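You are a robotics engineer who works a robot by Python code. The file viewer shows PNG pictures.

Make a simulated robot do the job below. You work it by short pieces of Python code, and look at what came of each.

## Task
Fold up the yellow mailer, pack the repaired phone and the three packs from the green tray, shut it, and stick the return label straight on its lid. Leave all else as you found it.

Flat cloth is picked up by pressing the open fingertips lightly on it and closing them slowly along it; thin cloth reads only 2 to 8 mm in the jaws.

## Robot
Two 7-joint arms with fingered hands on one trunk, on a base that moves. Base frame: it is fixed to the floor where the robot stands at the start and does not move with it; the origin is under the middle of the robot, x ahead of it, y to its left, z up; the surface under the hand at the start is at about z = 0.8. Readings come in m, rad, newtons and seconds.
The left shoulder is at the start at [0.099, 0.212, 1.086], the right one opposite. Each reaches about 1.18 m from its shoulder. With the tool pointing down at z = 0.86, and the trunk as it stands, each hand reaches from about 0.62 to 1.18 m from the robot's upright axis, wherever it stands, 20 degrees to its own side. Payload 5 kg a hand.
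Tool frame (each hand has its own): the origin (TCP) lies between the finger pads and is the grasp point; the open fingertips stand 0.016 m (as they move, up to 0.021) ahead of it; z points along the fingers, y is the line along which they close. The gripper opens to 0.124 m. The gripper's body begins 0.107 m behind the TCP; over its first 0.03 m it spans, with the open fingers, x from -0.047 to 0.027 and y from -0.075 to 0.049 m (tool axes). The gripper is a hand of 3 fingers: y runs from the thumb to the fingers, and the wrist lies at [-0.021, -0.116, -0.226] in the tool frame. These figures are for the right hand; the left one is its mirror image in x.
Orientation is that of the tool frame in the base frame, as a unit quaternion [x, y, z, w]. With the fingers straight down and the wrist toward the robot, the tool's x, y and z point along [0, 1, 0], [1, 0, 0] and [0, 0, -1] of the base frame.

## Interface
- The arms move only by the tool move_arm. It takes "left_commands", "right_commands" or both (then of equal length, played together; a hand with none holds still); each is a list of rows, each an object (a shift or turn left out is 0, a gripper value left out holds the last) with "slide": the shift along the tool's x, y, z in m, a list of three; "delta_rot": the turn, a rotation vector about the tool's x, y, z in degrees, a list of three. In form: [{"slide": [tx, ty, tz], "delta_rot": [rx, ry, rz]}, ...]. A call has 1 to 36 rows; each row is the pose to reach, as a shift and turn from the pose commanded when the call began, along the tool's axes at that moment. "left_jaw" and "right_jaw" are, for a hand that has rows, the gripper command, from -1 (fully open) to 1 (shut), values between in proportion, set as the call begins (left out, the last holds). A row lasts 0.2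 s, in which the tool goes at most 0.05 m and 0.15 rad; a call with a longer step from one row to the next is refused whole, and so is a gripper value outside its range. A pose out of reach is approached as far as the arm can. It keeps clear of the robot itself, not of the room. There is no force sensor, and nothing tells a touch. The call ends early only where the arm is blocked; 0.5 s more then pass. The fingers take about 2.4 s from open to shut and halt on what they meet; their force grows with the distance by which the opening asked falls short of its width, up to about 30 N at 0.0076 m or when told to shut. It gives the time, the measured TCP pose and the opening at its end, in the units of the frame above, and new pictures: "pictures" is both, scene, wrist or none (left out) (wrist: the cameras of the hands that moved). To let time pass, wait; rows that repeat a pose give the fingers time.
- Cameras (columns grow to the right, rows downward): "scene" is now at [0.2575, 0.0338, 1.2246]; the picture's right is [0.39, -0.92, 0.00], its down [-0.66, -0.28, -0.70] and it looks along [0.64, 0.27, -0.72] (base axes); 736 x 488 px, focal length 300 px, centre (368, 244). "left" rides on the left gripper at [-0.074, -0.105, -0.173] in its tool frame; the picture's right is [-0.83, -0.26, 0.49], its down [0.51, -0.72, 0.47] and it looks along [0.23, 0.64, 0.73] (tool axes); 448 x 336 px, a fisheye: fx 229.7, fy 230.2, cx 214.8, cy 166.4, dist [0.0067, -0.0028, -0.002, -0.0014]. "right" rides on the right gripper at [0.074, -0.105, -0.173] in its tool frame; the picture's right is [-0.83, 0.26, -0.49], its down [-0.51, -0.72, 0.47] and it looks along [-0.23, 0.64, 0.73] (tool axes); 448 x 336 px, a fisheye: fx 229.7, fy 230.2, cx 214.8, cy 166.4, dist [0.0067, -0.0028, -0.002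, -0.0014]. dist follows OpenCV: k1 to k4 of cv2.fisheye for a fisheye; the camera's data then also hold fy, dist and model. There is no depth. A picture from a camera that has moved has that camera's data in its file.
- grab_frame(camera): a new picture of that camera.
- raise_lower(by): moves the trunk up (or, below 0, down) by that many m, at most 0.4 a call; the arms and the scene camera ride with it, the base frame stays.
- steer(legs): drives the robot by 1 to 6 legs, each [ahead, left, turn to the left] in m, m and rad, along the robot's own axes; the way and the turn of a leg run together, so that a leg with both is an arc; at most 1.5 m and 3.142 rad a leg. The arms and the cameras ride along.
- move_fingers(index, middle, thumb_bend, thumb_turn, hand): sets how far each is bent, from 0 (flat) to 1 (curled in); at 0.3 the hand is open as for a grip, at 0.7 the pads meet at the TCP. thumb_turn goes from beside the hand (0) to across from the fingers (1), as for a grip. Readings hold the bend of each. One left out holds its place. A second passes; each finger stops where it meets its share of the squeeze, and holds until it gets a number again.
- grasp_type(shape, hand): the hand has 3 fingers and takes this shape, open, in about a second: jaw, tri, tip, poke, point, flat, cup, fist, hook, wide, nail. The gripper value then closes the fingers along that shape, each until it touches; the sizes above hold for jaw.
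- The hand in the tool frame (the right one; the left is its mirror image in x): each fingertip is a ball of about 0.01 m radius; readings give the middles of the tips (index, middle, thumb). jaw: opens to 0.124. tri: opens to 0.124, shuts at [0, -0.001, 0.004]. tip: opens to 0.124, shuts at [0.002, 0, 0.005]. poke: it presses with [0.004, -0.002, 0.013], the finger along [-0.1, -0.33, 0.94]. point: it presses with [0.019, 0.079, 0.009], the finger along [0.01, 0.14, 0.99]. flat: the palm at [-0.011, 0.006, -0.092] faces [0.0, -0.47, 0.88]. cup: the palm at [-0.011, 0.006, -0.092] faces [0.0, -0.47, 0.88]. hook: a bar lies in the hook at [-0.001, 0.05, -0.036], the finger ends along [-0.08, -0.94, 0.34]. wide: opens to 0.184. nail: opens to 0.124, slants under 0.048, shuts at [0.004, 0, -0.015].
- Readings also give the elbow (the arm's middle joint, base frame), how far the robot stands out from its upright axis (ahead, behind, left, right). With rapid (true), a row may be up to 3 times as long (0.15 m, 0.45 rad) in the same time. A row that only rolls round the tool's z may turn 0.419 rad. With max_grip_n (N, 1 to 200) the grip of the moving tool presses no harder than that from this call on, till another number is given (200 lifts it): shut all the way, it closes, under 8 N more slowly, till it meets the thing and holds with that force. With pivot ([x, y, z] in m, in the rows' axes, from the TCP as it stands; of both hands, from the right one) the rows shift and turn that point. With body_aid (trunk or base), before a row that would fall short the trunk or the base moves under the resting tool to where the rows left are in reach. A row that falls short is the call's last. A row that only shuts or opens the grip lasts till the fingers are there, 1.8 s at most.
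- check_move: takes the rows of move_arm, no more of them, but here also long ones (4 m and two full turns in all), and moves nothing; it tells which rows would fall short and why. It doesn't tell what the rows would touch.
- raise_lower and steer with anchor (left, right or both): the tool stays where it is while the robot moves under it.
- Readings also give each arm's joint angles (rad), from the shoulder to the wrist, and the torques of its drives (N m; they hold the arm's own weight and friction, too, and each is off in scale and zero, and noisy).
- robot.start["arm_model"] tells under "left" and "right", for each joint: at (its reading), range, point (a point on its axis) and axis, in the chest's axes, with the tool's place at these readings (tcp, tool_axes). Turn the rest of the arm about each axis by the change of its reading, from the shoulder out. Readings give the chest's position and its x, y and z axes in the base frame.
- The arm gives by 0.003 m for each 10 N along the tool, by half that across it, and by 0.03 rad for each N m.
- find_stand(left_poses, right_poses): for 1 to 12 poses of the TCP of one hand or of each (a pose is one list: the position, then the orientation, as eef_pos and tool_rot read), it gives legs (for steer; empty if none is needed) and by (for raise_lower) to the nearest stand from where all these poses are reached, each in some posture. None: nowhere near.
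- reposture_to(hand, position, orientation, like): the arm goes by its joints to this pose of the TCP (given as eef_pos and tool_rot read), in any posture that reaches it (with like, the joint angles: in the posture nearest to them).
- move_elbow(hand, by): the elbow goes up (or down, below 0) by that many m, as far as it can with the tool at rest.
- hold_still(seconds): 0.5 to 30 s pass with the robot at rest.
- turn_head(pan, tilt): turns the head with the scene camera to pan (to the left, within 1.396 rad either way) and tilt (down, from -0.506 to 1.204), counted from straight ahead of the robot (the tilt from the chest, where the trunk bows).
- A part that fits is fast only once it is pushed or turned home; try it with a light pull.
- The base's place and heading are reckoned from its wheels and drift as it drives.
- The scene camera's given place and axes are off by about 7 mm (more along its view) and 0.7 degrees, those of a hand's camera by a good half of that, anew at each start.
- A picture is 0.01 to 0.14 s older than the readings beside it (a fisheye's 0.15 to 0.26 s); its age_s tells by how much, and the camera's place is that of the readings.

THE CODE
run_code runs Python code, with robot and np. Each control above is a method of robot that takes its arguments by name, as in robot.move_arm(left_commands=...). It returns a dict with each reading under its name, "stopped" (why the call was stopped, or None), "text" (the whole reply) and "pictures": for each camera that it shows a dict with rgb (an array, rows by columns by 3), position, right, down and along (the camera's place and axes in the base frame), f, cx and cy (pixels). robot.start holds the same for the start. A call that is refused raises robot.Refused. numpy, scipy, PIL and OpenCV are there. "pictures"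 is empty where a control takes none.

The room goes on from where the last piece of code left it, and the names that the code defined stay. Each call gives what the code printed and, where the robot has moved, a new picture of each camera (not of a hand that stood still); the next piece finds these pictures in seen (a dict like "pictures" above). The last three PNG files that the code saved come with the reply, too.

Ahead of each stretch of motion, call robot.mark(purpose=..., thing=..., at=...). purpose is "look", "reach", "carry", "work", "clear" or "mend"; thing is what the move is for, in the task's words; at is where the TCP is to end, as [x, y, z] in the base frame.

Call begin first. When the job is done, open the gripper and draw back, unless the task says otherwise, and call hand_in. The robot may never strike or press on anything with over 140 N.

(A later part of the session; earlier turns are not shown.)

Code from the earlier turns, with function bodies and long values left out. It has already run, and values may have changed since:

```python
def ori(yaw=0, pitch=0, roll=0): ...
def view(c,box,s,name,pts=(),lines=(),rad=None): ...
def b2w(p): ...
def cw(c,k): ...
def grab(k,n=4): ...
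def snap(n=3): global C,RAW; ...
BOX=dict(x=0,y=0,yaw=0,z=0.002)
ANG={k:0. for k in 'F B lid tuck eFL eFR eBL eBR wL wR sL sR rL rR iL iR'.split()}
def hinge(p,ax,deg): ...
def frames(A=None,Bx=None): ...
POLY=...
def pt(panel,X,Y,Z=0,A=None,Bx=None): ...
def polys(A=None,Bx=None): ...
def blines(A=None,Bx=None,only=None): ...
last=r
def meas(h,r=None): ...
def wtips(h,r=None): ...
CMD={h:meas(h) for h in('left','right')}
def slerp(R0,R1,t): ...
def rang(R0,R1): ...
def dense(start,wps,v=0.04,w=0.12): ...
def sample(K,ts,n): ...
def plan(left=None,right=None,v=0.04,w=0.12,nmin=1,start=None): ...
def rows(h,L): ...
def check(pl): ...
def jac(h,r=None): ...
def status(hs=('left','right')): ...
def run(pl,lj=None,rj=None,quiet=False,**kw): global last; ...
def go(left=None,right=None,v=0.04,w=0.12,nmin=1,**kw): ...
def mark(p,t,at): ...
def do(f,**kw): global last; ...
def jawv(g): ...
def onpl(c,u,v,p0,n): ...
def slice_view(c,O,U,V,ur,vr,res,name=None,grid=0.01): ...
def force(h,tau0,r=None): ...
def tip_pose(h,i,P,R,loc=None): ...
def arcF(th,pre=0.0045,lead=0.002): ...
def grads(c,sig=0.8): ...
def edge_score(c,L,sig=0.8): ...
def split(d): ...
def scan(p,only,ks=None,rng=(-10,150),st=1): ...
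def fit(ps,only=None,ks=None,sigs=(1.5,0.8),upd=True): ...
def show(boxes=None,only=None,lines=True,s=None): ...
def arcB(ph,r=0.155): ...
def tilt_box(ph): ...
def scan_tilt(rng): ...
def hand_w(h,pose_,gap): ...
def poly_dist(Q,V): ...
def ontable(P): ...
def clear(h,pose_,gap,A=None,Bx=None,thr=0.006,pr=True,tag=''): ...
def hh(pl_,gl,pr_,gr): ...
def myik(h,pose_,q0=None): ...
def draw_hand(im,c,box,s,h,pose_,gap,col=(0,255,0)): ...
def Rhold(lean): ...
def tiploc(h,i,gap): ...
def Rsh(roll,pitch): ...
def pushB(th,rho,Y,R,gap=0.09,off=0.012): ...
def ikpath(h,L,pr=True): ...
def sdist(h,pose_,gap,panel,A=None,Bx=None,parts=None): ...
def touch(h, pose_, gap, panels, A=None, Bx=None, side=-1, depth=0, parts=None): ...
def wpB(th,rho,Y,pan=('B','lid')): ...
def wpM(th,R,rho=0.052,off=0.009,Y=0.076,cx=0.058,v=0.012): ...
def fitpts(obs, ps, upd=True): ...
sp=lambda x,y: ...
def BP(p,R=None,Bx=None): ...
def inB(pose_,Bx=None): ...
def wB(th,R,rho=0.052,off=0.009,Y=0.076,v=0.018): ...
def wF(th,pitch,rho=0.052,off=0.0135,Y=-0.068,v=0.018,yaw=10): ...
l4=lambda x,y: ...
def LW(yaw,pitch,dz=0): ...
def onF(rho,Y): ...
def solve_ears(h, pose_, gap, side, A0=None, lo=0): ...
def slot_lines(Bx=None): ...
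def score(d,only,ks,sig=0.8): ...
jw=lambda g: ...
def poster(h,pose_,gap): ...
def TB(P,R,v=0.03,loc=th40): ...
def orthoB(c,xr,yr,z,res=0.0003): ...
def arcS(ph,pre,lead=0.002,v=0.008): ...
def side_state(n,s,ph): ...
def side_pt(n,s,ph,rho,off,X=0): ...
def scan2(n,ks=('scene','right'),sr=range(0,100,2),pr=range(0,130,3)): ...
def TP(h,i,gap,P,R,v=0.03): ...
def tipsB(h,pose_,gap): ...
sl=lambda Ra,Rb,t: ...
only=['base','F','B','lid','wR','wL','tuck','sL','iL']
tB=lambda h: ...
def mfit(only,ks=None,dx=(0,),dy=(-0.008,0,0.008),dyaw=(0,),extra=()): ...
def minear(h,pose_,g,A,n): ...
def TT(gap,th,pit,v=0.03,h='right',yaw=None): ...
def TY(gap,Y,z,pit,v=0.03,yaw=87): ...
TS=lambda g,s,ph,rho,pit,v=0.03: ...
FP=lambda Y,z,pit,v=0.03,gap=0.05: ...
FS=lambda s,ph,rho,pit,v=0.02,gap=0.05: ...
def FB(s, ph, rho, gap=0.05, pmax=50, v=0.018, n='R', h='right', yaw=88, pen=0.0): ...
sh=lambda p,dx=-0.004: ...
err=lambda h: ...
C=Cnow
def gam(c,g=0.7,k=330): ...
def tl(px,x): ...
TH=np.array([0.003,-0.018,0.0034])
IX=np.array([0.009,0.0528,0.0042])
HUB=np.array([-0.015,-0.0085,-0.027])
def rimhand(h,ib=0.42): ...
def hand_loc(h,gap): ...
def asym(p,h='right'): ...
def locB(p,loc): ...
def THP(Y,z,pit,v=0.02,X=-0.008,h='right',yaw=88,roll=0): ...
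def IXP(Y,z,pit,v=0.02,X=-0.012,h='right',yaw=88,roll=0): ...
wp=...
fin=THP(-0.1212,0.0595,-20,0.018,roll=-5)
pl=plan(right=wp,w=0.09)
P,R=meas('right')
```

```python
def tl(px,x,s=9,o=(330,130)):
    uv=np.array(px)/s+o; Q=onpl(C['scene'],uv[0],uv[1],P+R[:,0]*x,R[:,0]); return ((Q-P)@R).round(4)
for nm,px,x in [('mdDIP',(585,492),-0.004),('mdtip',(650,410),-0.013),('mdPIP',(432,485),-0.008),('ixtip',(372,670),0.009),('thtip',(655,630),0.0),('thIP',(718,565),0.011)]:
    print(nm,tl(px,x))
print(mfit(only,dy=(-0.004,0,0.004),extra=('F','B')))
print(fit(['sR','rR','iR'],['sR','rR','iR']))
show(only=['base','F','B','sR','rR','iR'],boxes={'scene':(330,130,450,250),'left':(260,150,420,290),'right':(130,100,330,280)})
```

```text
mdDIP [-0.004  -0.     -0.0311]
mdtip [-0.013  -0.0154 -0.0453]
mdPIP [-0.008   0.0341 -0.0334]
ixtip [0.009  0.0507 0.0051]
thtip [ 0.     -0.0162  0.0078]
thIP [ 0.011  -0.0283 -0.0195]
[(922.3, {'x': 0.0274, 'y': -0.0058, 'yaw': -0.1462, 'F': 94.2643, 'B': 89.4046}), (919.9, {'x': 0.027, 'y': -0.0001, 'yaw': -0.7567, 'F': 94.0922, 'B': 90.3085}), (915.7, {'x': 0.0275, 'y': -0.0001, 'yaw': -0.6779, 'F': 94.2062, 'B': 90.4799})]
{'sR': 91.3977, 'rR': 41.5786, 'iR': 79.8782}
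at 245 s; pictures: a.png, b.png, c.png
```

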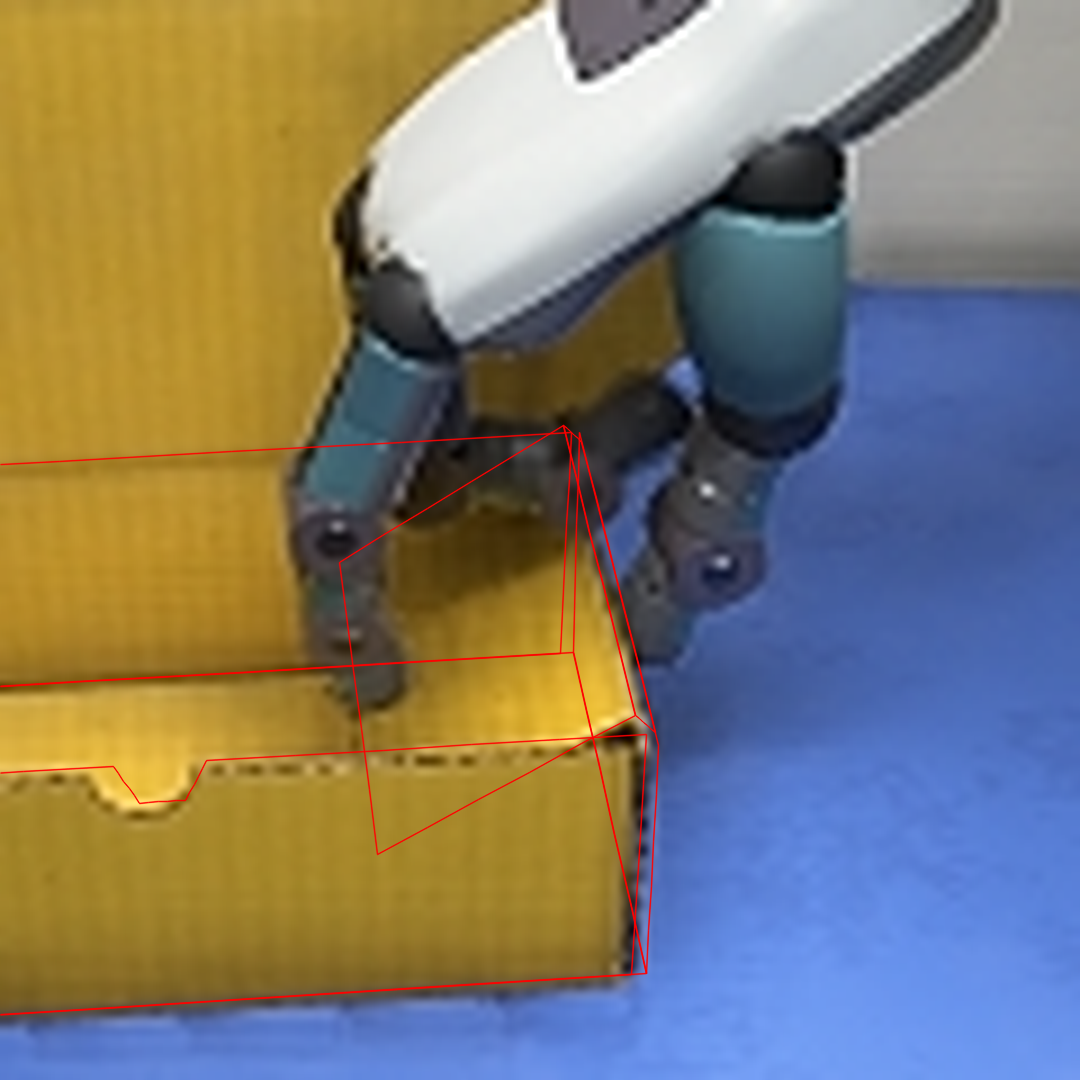

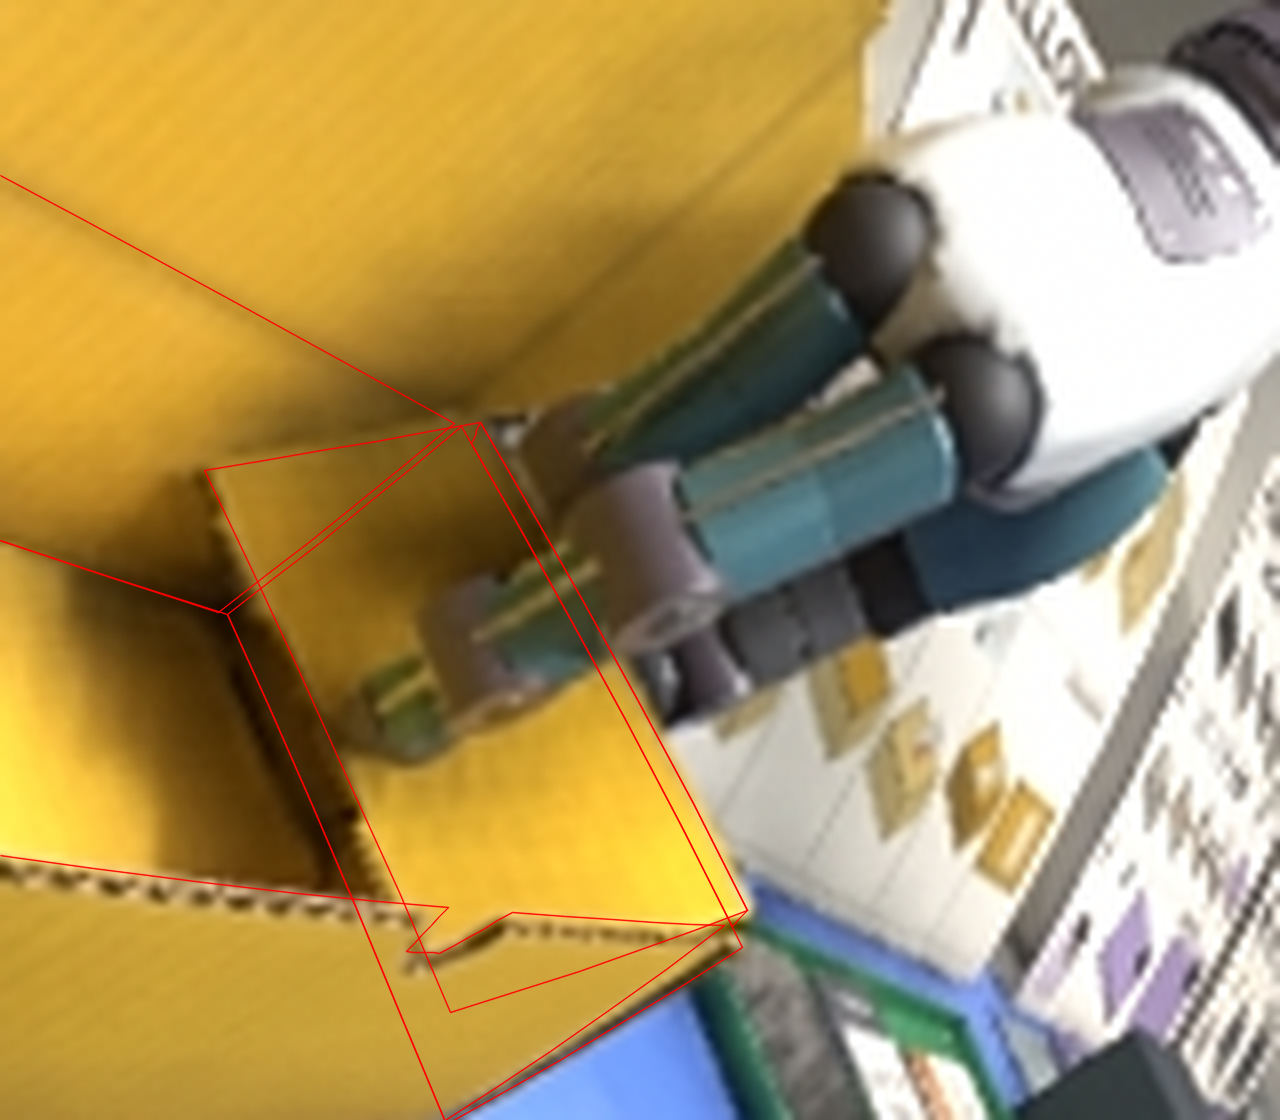

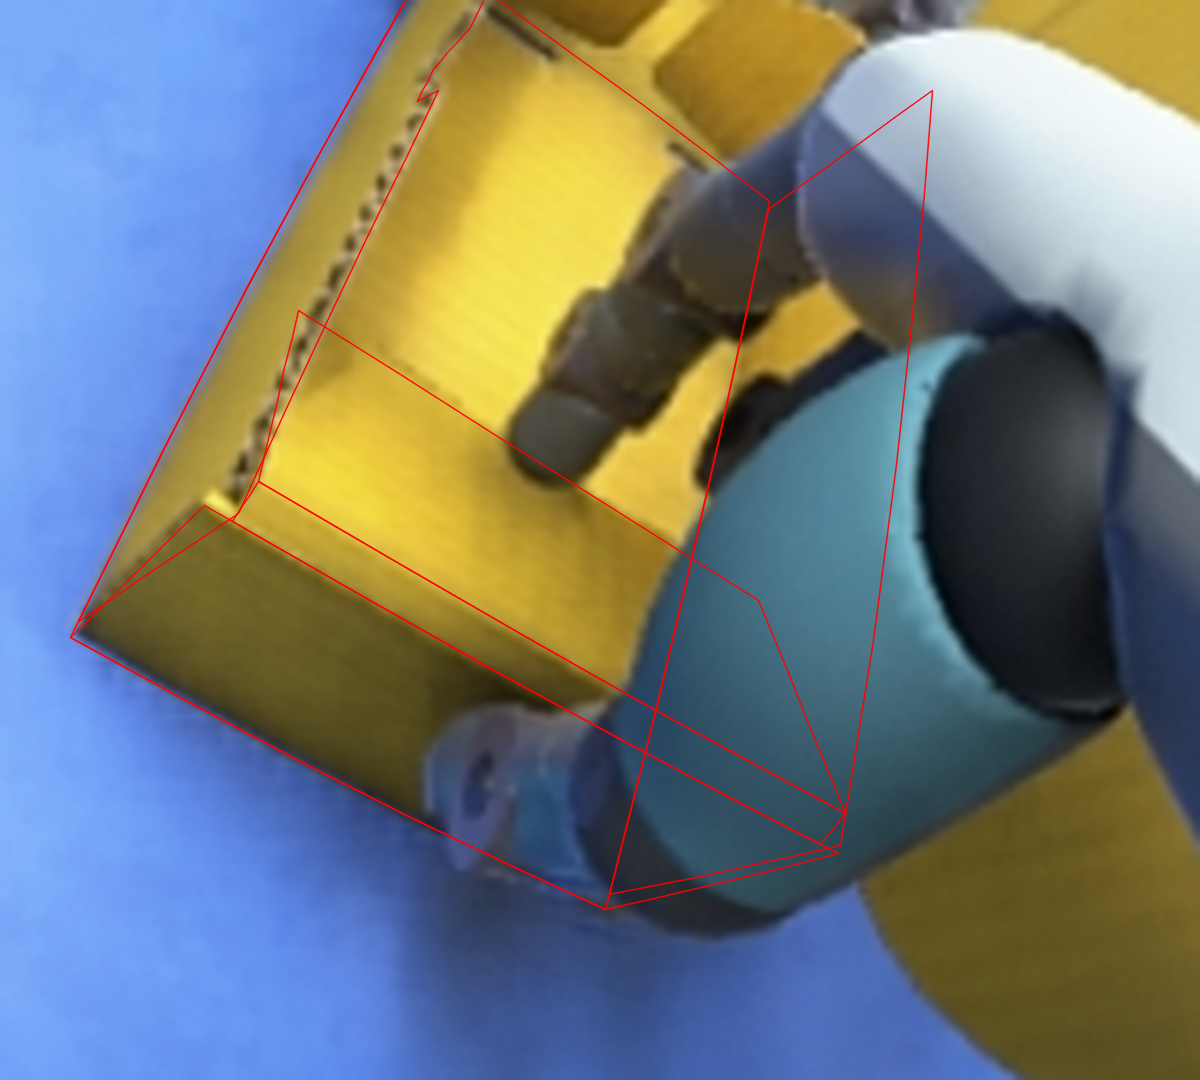

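```python
BOX.update(x=0.0272,y=-0.0015,yaw=-0.4)
TH=np.array([0.001,-0.0162,0.0037]); HUB=np.array([-0.014,0.0,-0.031])
p=THP(-0.1208,0.0505,-8,0.008,X=-0.002,roll=-4); print(locB(p,HUB),locB(p,IX))
tau0=last['right_joint torques']
go(right=[p],w=0.06,quiet=True); print(tB('right'),locB(meas('right'),HUB),err('right'),force('right',tau0))
do('move_fingers',index=0.72,hand='right'); do('hold_still',seconds=0.6); status(['right']); print(tB('right'),locB(meas('right'),HUB),force('right',tau0)); P,R=meas('right'); print(((wtips('right')-P)@R).round(4))
snap(2); show(lines=False,boxes={'scene':(330,130,450,250),'left':(260,150,420,290),'right':(130,100,330,280)})
```

```text
[ 0.0113 -0.1002  0.0836] [-0.0076 -0.0524  0.0399]
[[-0.005  -0.0554  0.0437]
 [ 0.0105 -0.1147  0.0955]
 [ 0.0011 -0.1231  0.0554]] [ 0.0131 -0.0996  0.0882] [0.0019 0.0008 0.0046] [-1.3 -3.9 -6.4]
right tcp [ 0.0274 -0.1061  0.0552] err mm [ 1.6 -0.3  3.2] rot err deg [-0.1 -0.3  0. ] gap 0.0368 bend [0.54, 0.86, 0.66, 1.0]
   tips [[0.0162, -0.0765, 0.0417], [0.0362, -0.1178, 0.0938], [0.025, -0.1255, 0.0528]] q [ 2.6   0.66 -2.13  1.65 -0.92  0.84  2.27] tau [38.94, -4.15, 14.78, -2.77, 0.99, -0.14, 0.08] elbow [-0.27 -0.49  0.42]
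[[-0.0104 -0.075   0.0417]
 [ 0.0098 -0.1162  0.0938]
 [-0.0013 -0.124   0.0528]] [ 0.0127 -0.1005  0.0869] [-2.7 -3.5 -3.7]
[[ 0.0131  0.0307  0.0083]
 [-0.012  -0.0166 -0.0358]
 [ 0.002  -0.019   0.005 ]]
at 248 s; pictures: scene, right, a.png, b.png, c.png
```

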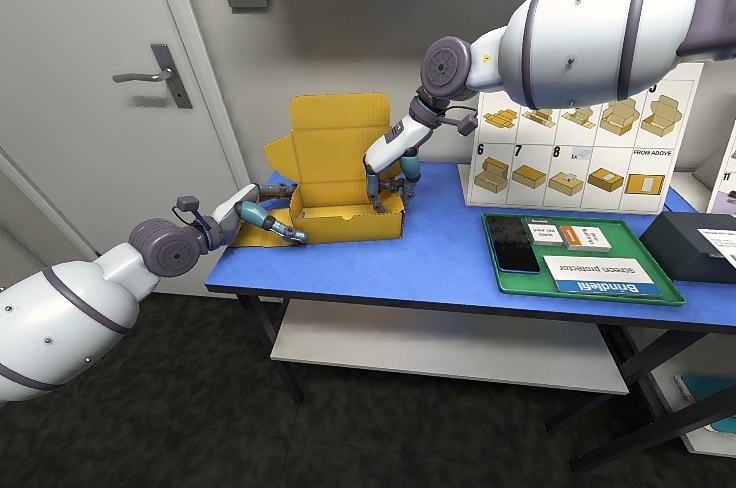

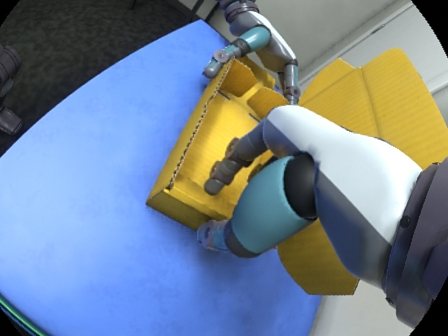

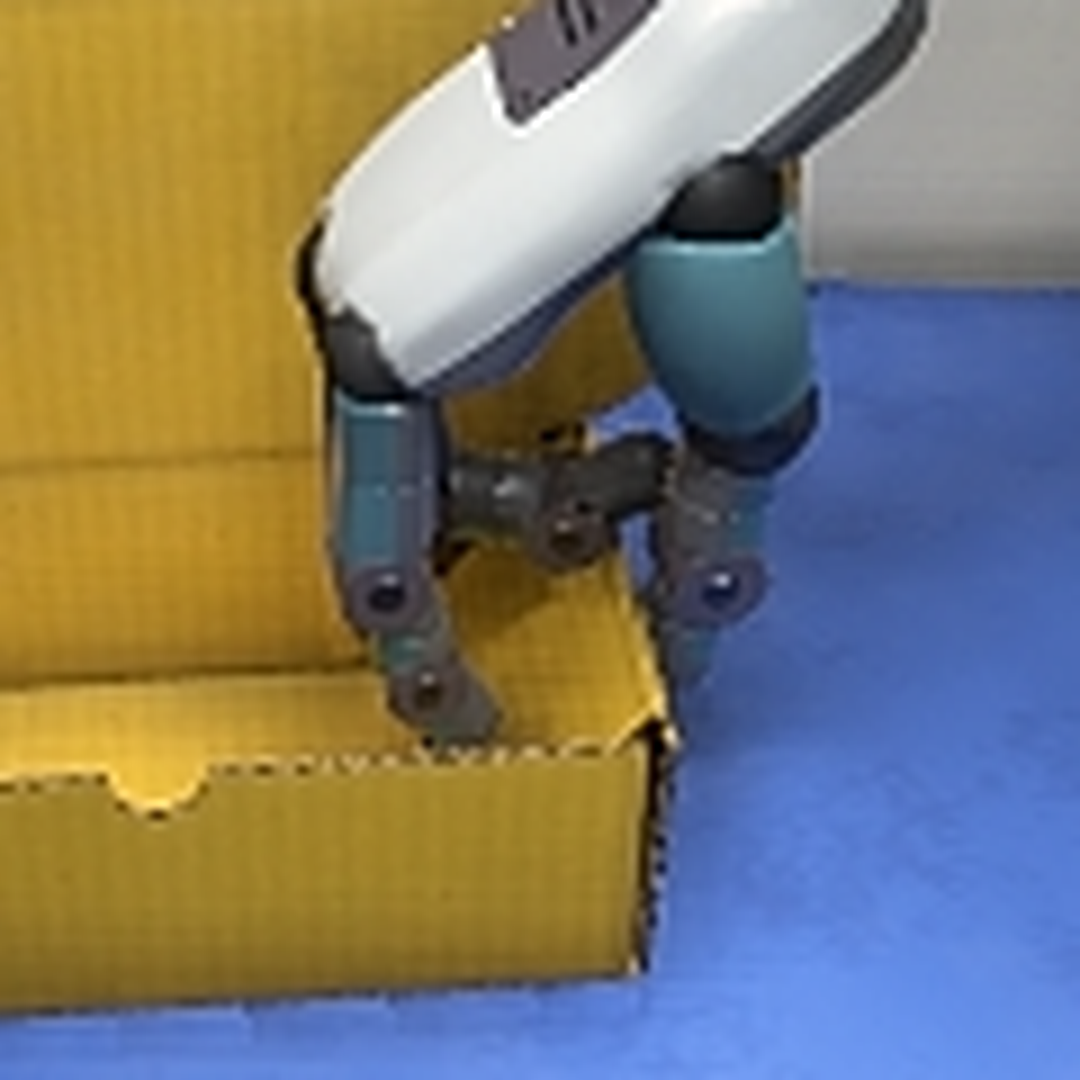

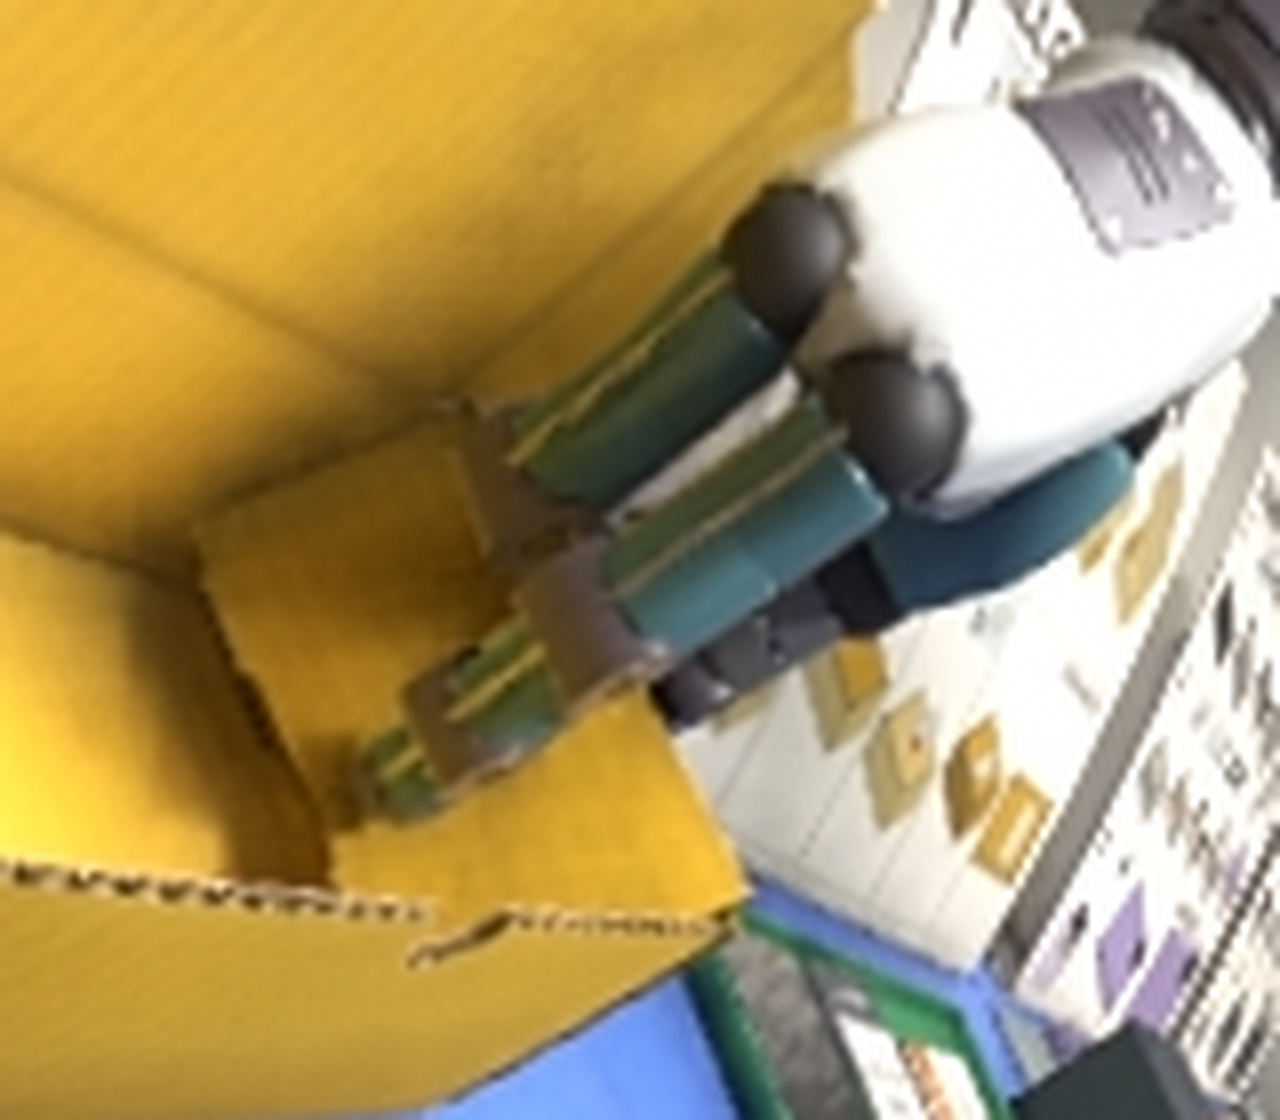

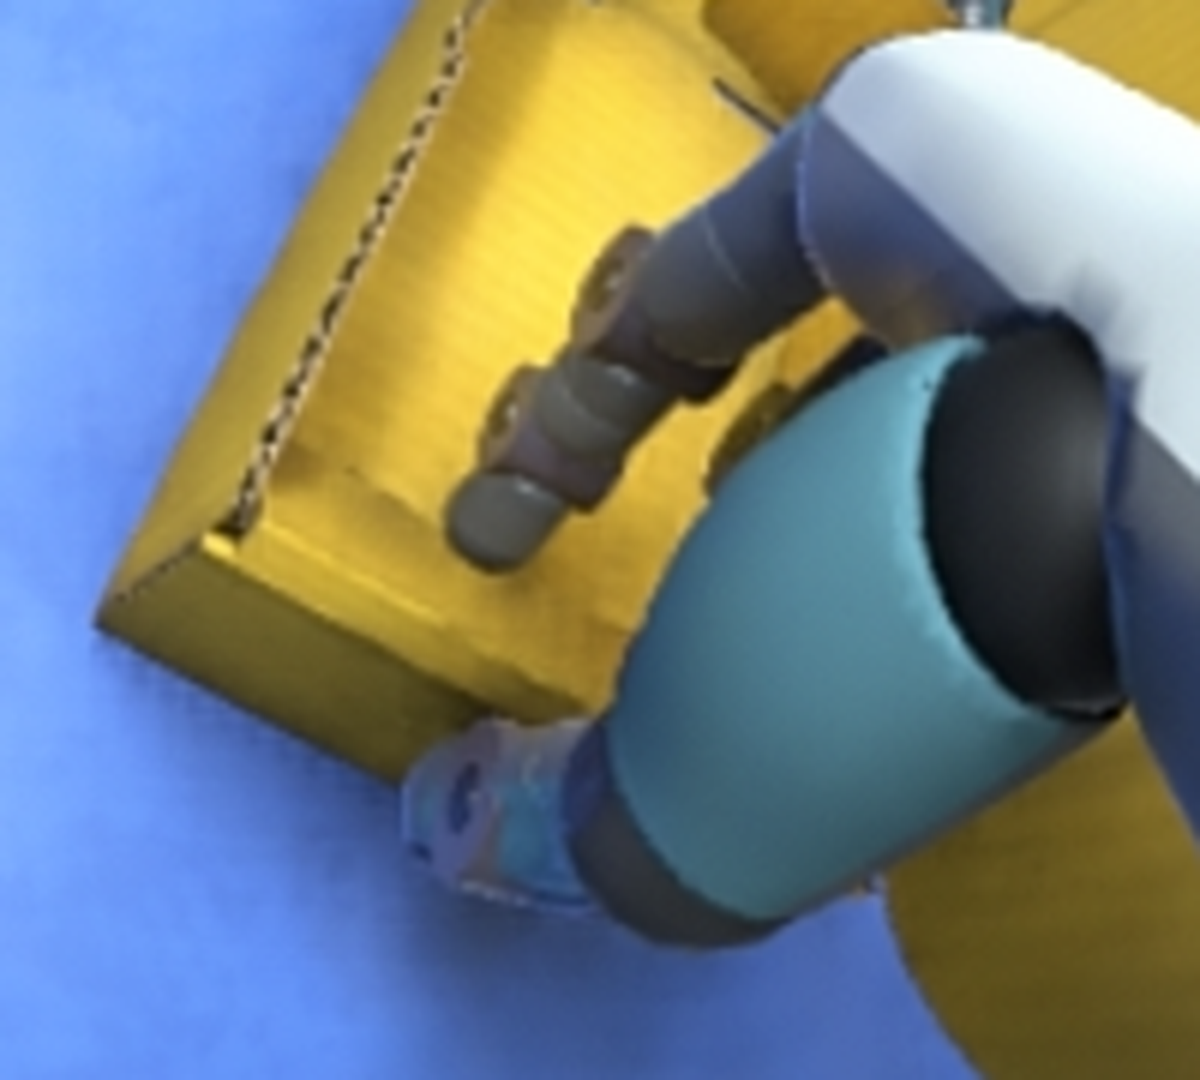

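```python
do('hold_still',seconds=1.0); status(); print(tB('right'),force('right',tau0)); P,R=meas('right'); print(((wtips('right')-P)@R).round(4))
print(POLY['eFR'],POLY['iR'],POLY['sR'],POLY['rR'])
snap(4); view(C['scene'],(380,180,420,245),20,'a.png'); view(C['right'],(140,160,230,240),14,'b.png'); view(C['left'],(275,190,365,275),14,'c.png')
```

```text
left tcp [0.0357 0.0935 0.036 ] err mm [-0.6 -1.9 -0. ] rot err deg [-0.2 -0.1  0. ] gap 0.1254 bend [0.33, 0.34, 0.17, 0.97]
   tips [[0.103, 0.0938, 0.044], [0.1009, 0.1019, 0.0214], [-0.0438, 0.0865, 0.0341]] q [ 1.25  0.91 -0.78  1.9   1.19 -0.39  1.19] tau [23.7, 18.02, 19.71, 12.76, 0.0, 1.91, 0.2] elbow [-0.46  0.56  0.05]
right tcp [ 0.0273 -0.106   0.0552] err mm [ 1.6 -0.3  3.2] rot err deg [-0.1 -0.3  0. ] gap 0.0368 bend [0.54, 0.86, 0.66, 1.0]
   tips [[0.0162, -0.0764, 0.0417], [0.0361, -0.1177, 0.0938], [0.0249, -0.1255, 0.0528]] q [ 2.6   0.66 -2.13  1.65 -0.92  0.84  2.27] tau [38.49, -4.18, 14.39, -2.67, 1.08, -0.09, 0.15] elbow [-0.27 -0.49  0.42]
[[-0.0105 -0.075   0.0417]
 [ 0.0097 -0.1162  0.0938]
 [-0.0014 -0.124   0.0528]] [-3.  -3.4 -4.1]
[[ 0.0131  0.0307  0.0083]
 [-0.012  -0.0166 -0.0358]
 [ 0.002  -0.019   0.005 ]]
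[(-0.0635, -0.105), (-0.0635, -0.1625), (-0.1115, -0.1625), (-0.1245, -0.139), (-0.1255, -0.105)] [(-0.057, -0.183), (-0.056, -0.249), (0.056, -0.249), (0.057, -0.183)] [(-0.0615, -0.1085), (-0.0615, -0.176), (0.0615, -0.176), (0.0615, -0.1085)] [(-0.057, -0.176), (-0.057, -0.183), (0.057, -0.183), (0.057, -0.176)]
at 249 s; pictures: scene, a.png, b.png, c.png
```

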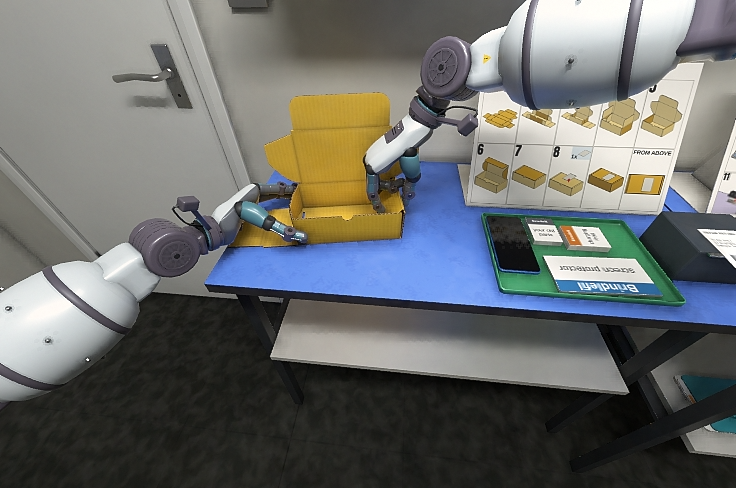

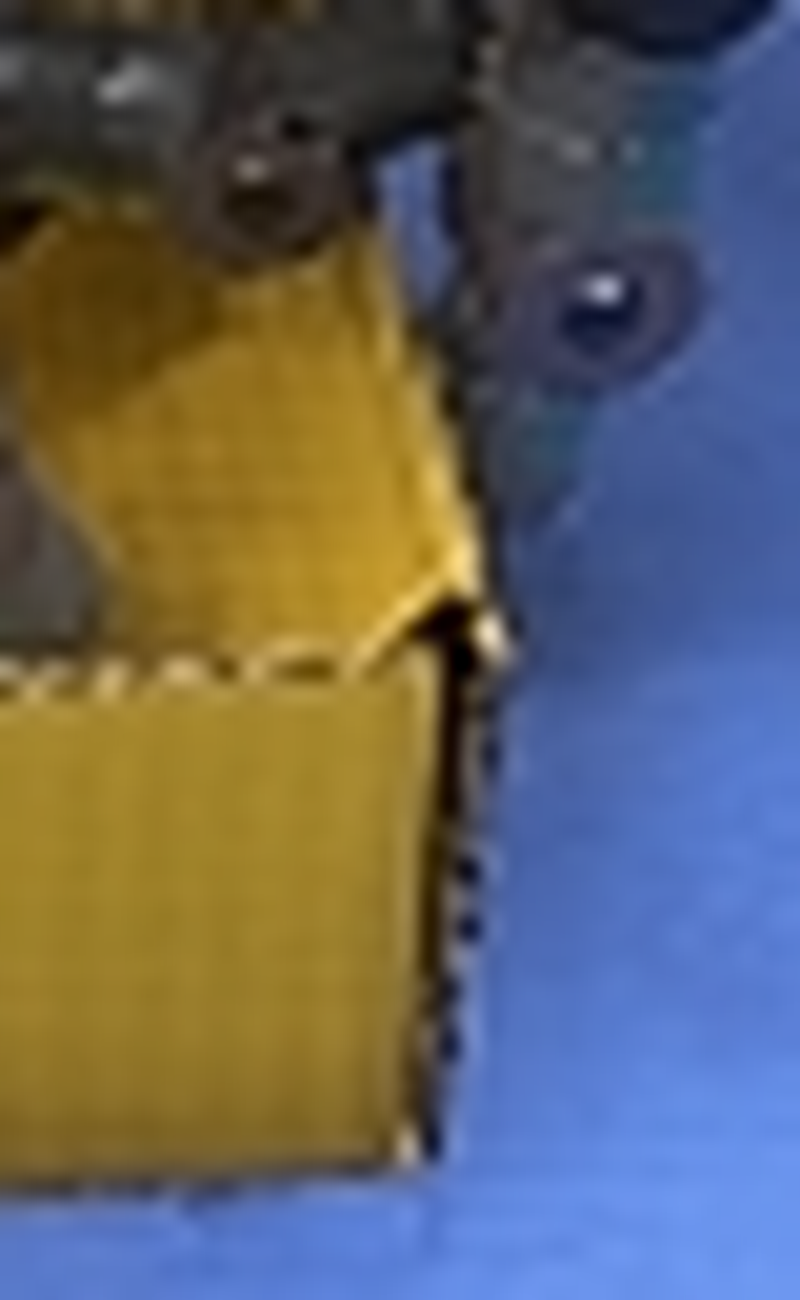

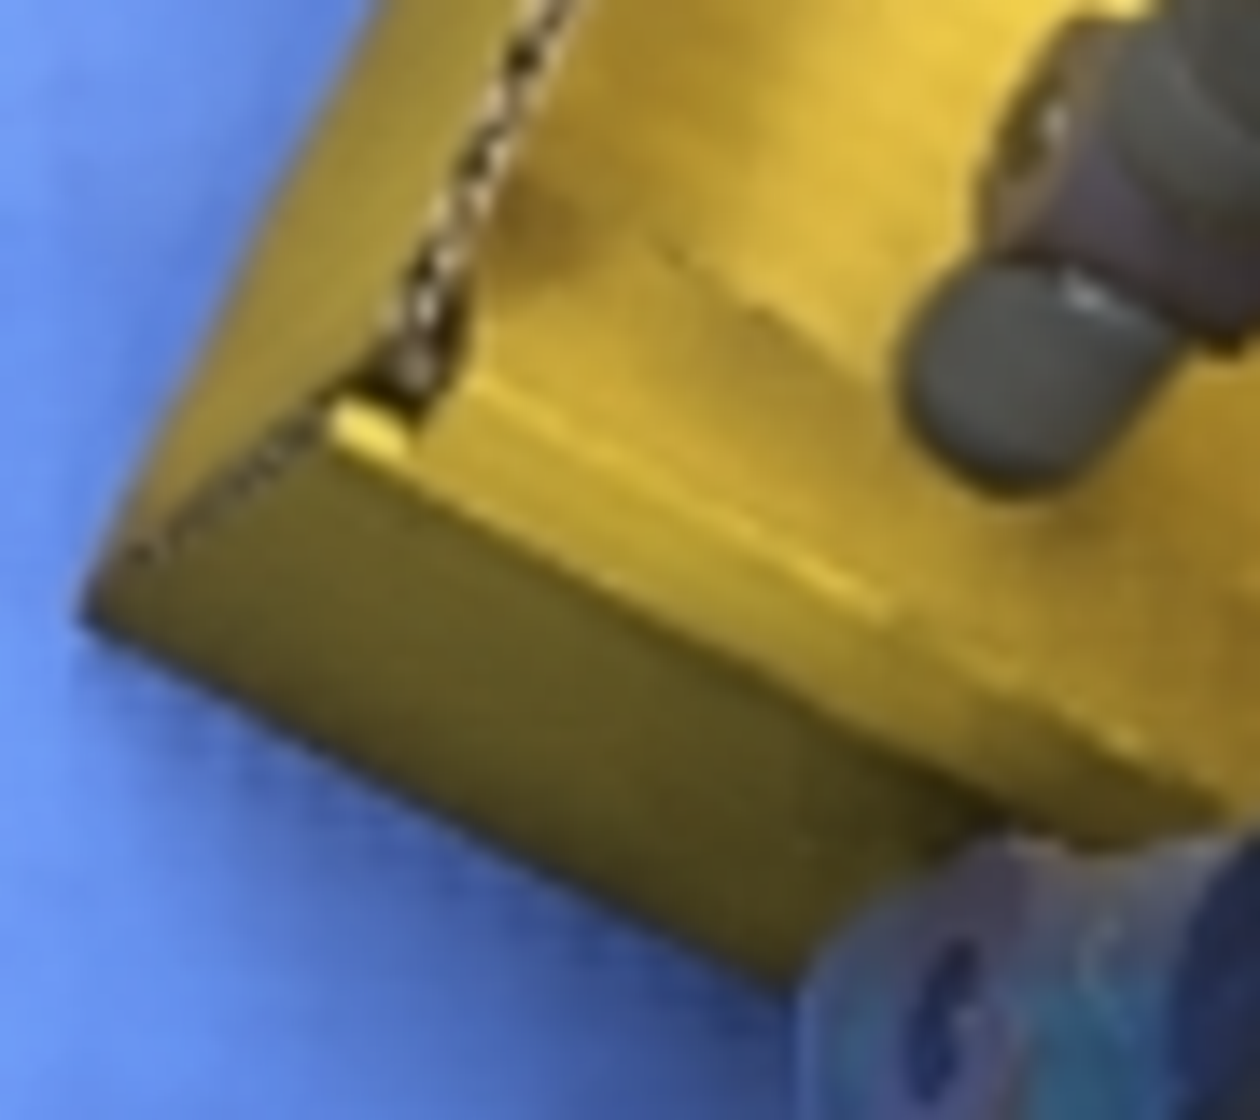

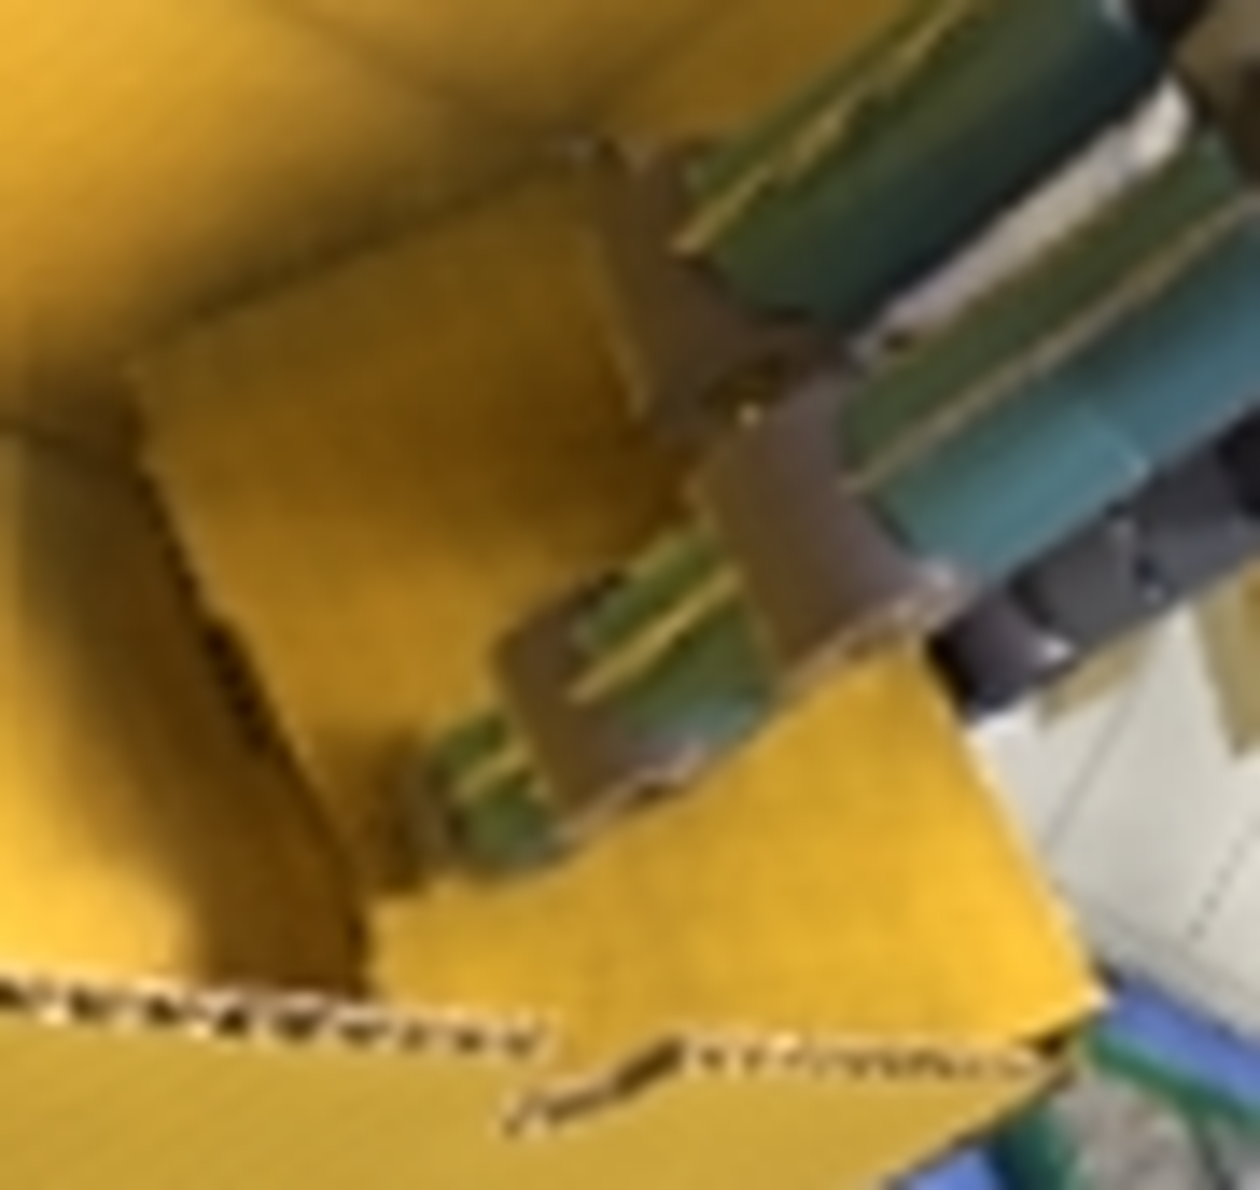

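```python
for nm,px,x in [('mdDIP',(567,538),-0.003),('mdtip',(640,470),-0.012),('md2',(480,490),-0.013),('ixtip',(462,715),0.013),('ixDIP',(430,688),0.021),('thIP',(718,590),0.012)]:
    print(nm,tl(px,x))
BOX.update(y=-0.004)
print(fit(['x','y','yaw','F'],['base','F','B','lid'],sigs=(0.8,)))
ANG.update(sR=89,rR=42,iR=108); print(fit(['sR','rR','iR'],['sR','rR','iR'],sigs=(0.8,)))
for k,Y in(('sR',-.176),('rR',-.183)): print(k,pt(k,0.01,Y,-0.0015))
print(P+R@tl((567,538),-0.003)); 
view(C['scene'],(360,170,420,245),16,'a.png',lines=blines(only=['F','sR','rR','iR'])); view(C['right'],(140,160,230,240),14,'b.png',lines=blines(only=['F','sR','rR','iR']))
```

```text
mdDIP [-0.003   0.0013 -0.0263]
mdtip [-0.012  -0.0171 -0.0352]
md2 [-0.013   0.0194 -0.0357]
ixtip [0.013  0.0308 0.0083]
ixDIP [ 0.021   0.0368 -0.0088]
thIP [ 0.012  -0.0306 -0.0173]
{'x': 0.0278, 'y': -0.0088, 'yaw': 0.0593, 'F': 93.686}
{'sR': 89.1662, 'rR': 38.6965, 'iR': 112.8381}
sR [ 0.0379 -0.1198  0.0705]
rR [ 0.0379 -0.1152  0.0769]
[ 0.0286 -0.1011  0.0812]
at 249 s; pictures: a.png, b.png
```

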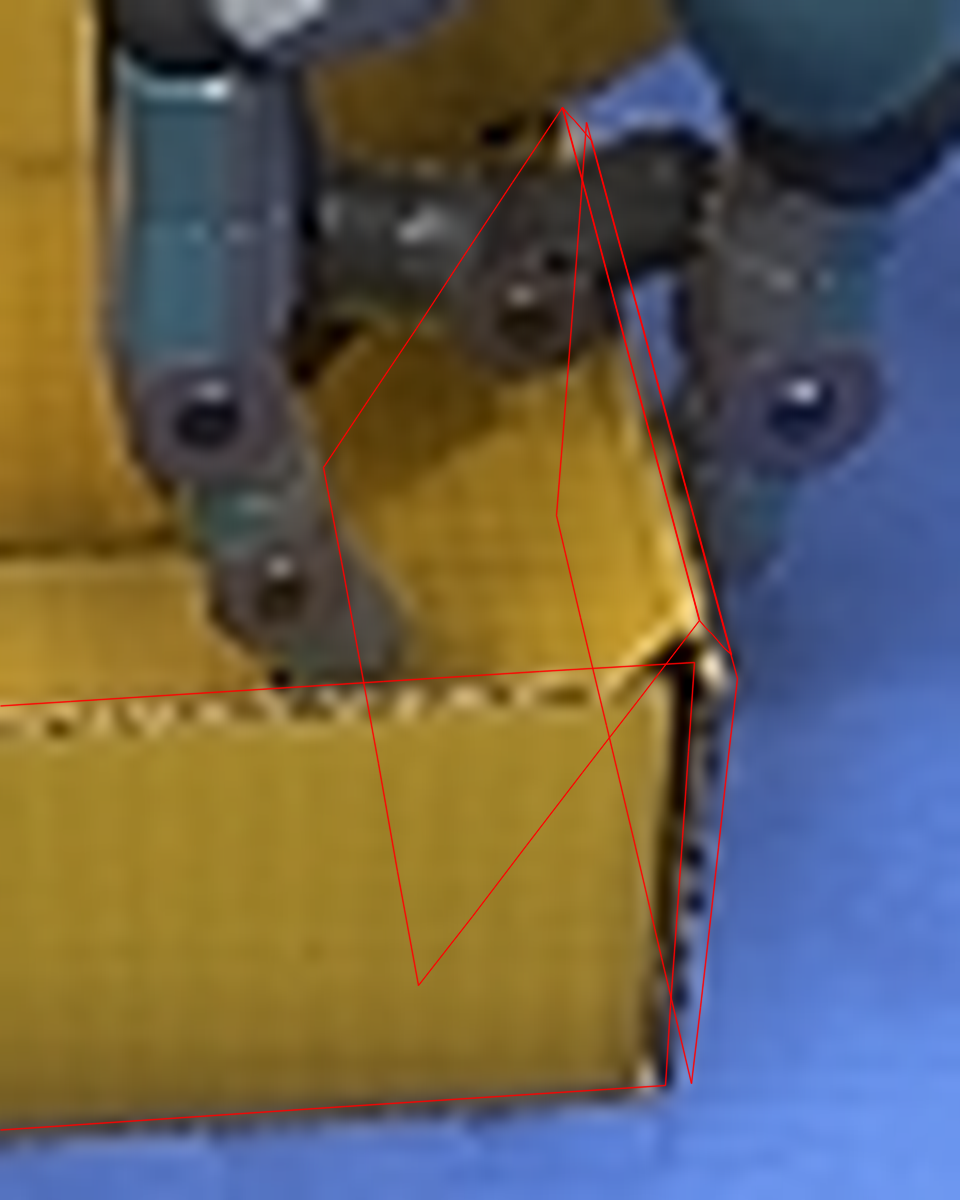

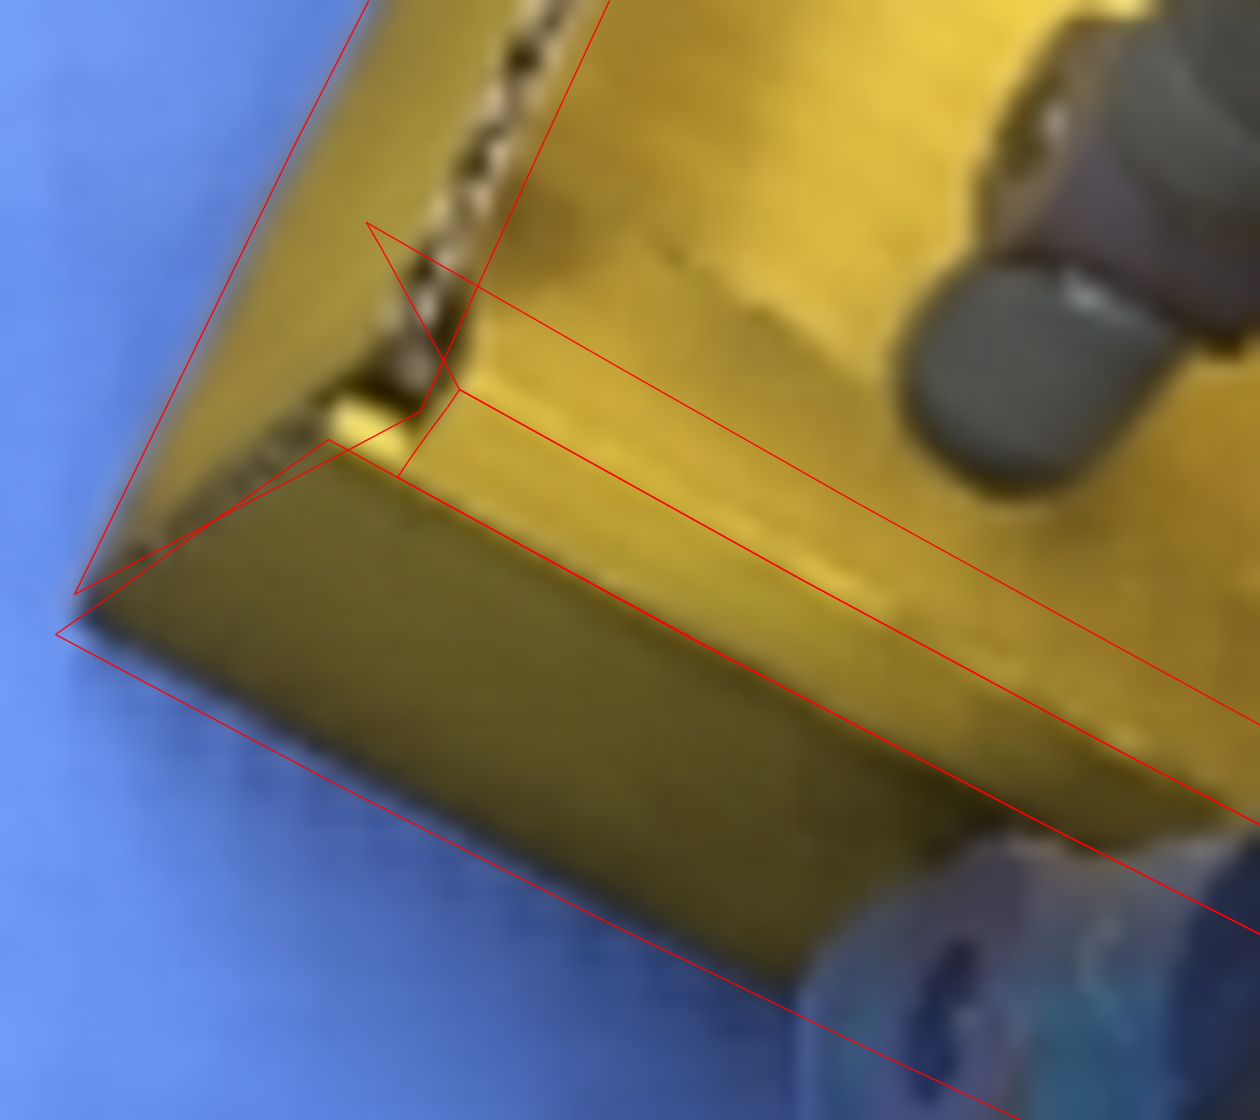

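```python
BOX.update(x=0.0275,y=-0.0055,yaw=0)
HUB=np.array([-0.014,0.001,-0.0265])
Pc,Rc=CMD['right']; Rn=ori(88,-6,-4)
thw=Pc+Rc@np.array([0.002,-0.019,0.005])
p=(thw+[0,-0.005,0.007]-Rn@np.array([0.002,-0.019,0.005]),Rn,0.006)
go(right=[p],w=0.05,quiet=True); print(tB('right'),locB(meas('right'),HUB),err('right'),force('right',tau0))
do('move_fingers',thumb_bend=0.70,index=0.68,hand='right'); do('hold_still',seconds=0.6); status(['right']); print(tB('right'),locB(meas('right'),HUB),force('right',tau0)); P,R=meas('right'); print(((wtips('right')-P)@R).round(4))
snap(3); view(C['scene'],(360,170,420,245),16,'a.png'); view(C['right'],(140,160,230,240),14,'b.png'); view(C['left'],(275,190,365,275),14,'c.png')
```

```text
[[-0.0115 -0.0733  0.0452]
 [ 0.0112 -0.1155  0.0972]
 [-0.0018 -0.1203  0.0552]] [ 0.0121 -0.1016  0.085 ] [ 0.0018  0.0004 -0.0018] [-0.3 -2.6  1.2]
right tcp [ 0.0273 -0.1109  0.0583] err mm [ 1.6 -0.1 -1.3] rot err deg [-0.1 -0.2 -0.1] gap 0.0166 bend [0.63, 0.86, 0.71, 1.0]
   tips [[0.0189, -0.0926, 0.0503], [0.0384, -0.1224, 0.0974], [0.0252, -0.1222, 0.0556]] q [ 2.58  0.7  -2.11  1.65 -0.9   0.84  2.23] tau [42.18, -4.64, 17.96, -4.59, 1.09, -1.3, 0.03] elbow [-0.28 -0.5   0.41]
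[[-0.0086 -0.0871  0.0503]
 [ 0.0109 -0.1169  0.0974]
 [-0.0023 -0.1167  0.0556]] [ 0.0119 -0.102   0.0855] [ 0.5 -1.5  0.5]
[[ 0.0095  0.0187  0.0054]
 [-0.0143 -0.0151 -0.0368]
 [ 0.002  -0.011   0.0037]]
at 252 s; pictures: scene, right, a.png, b.png, c.png
```

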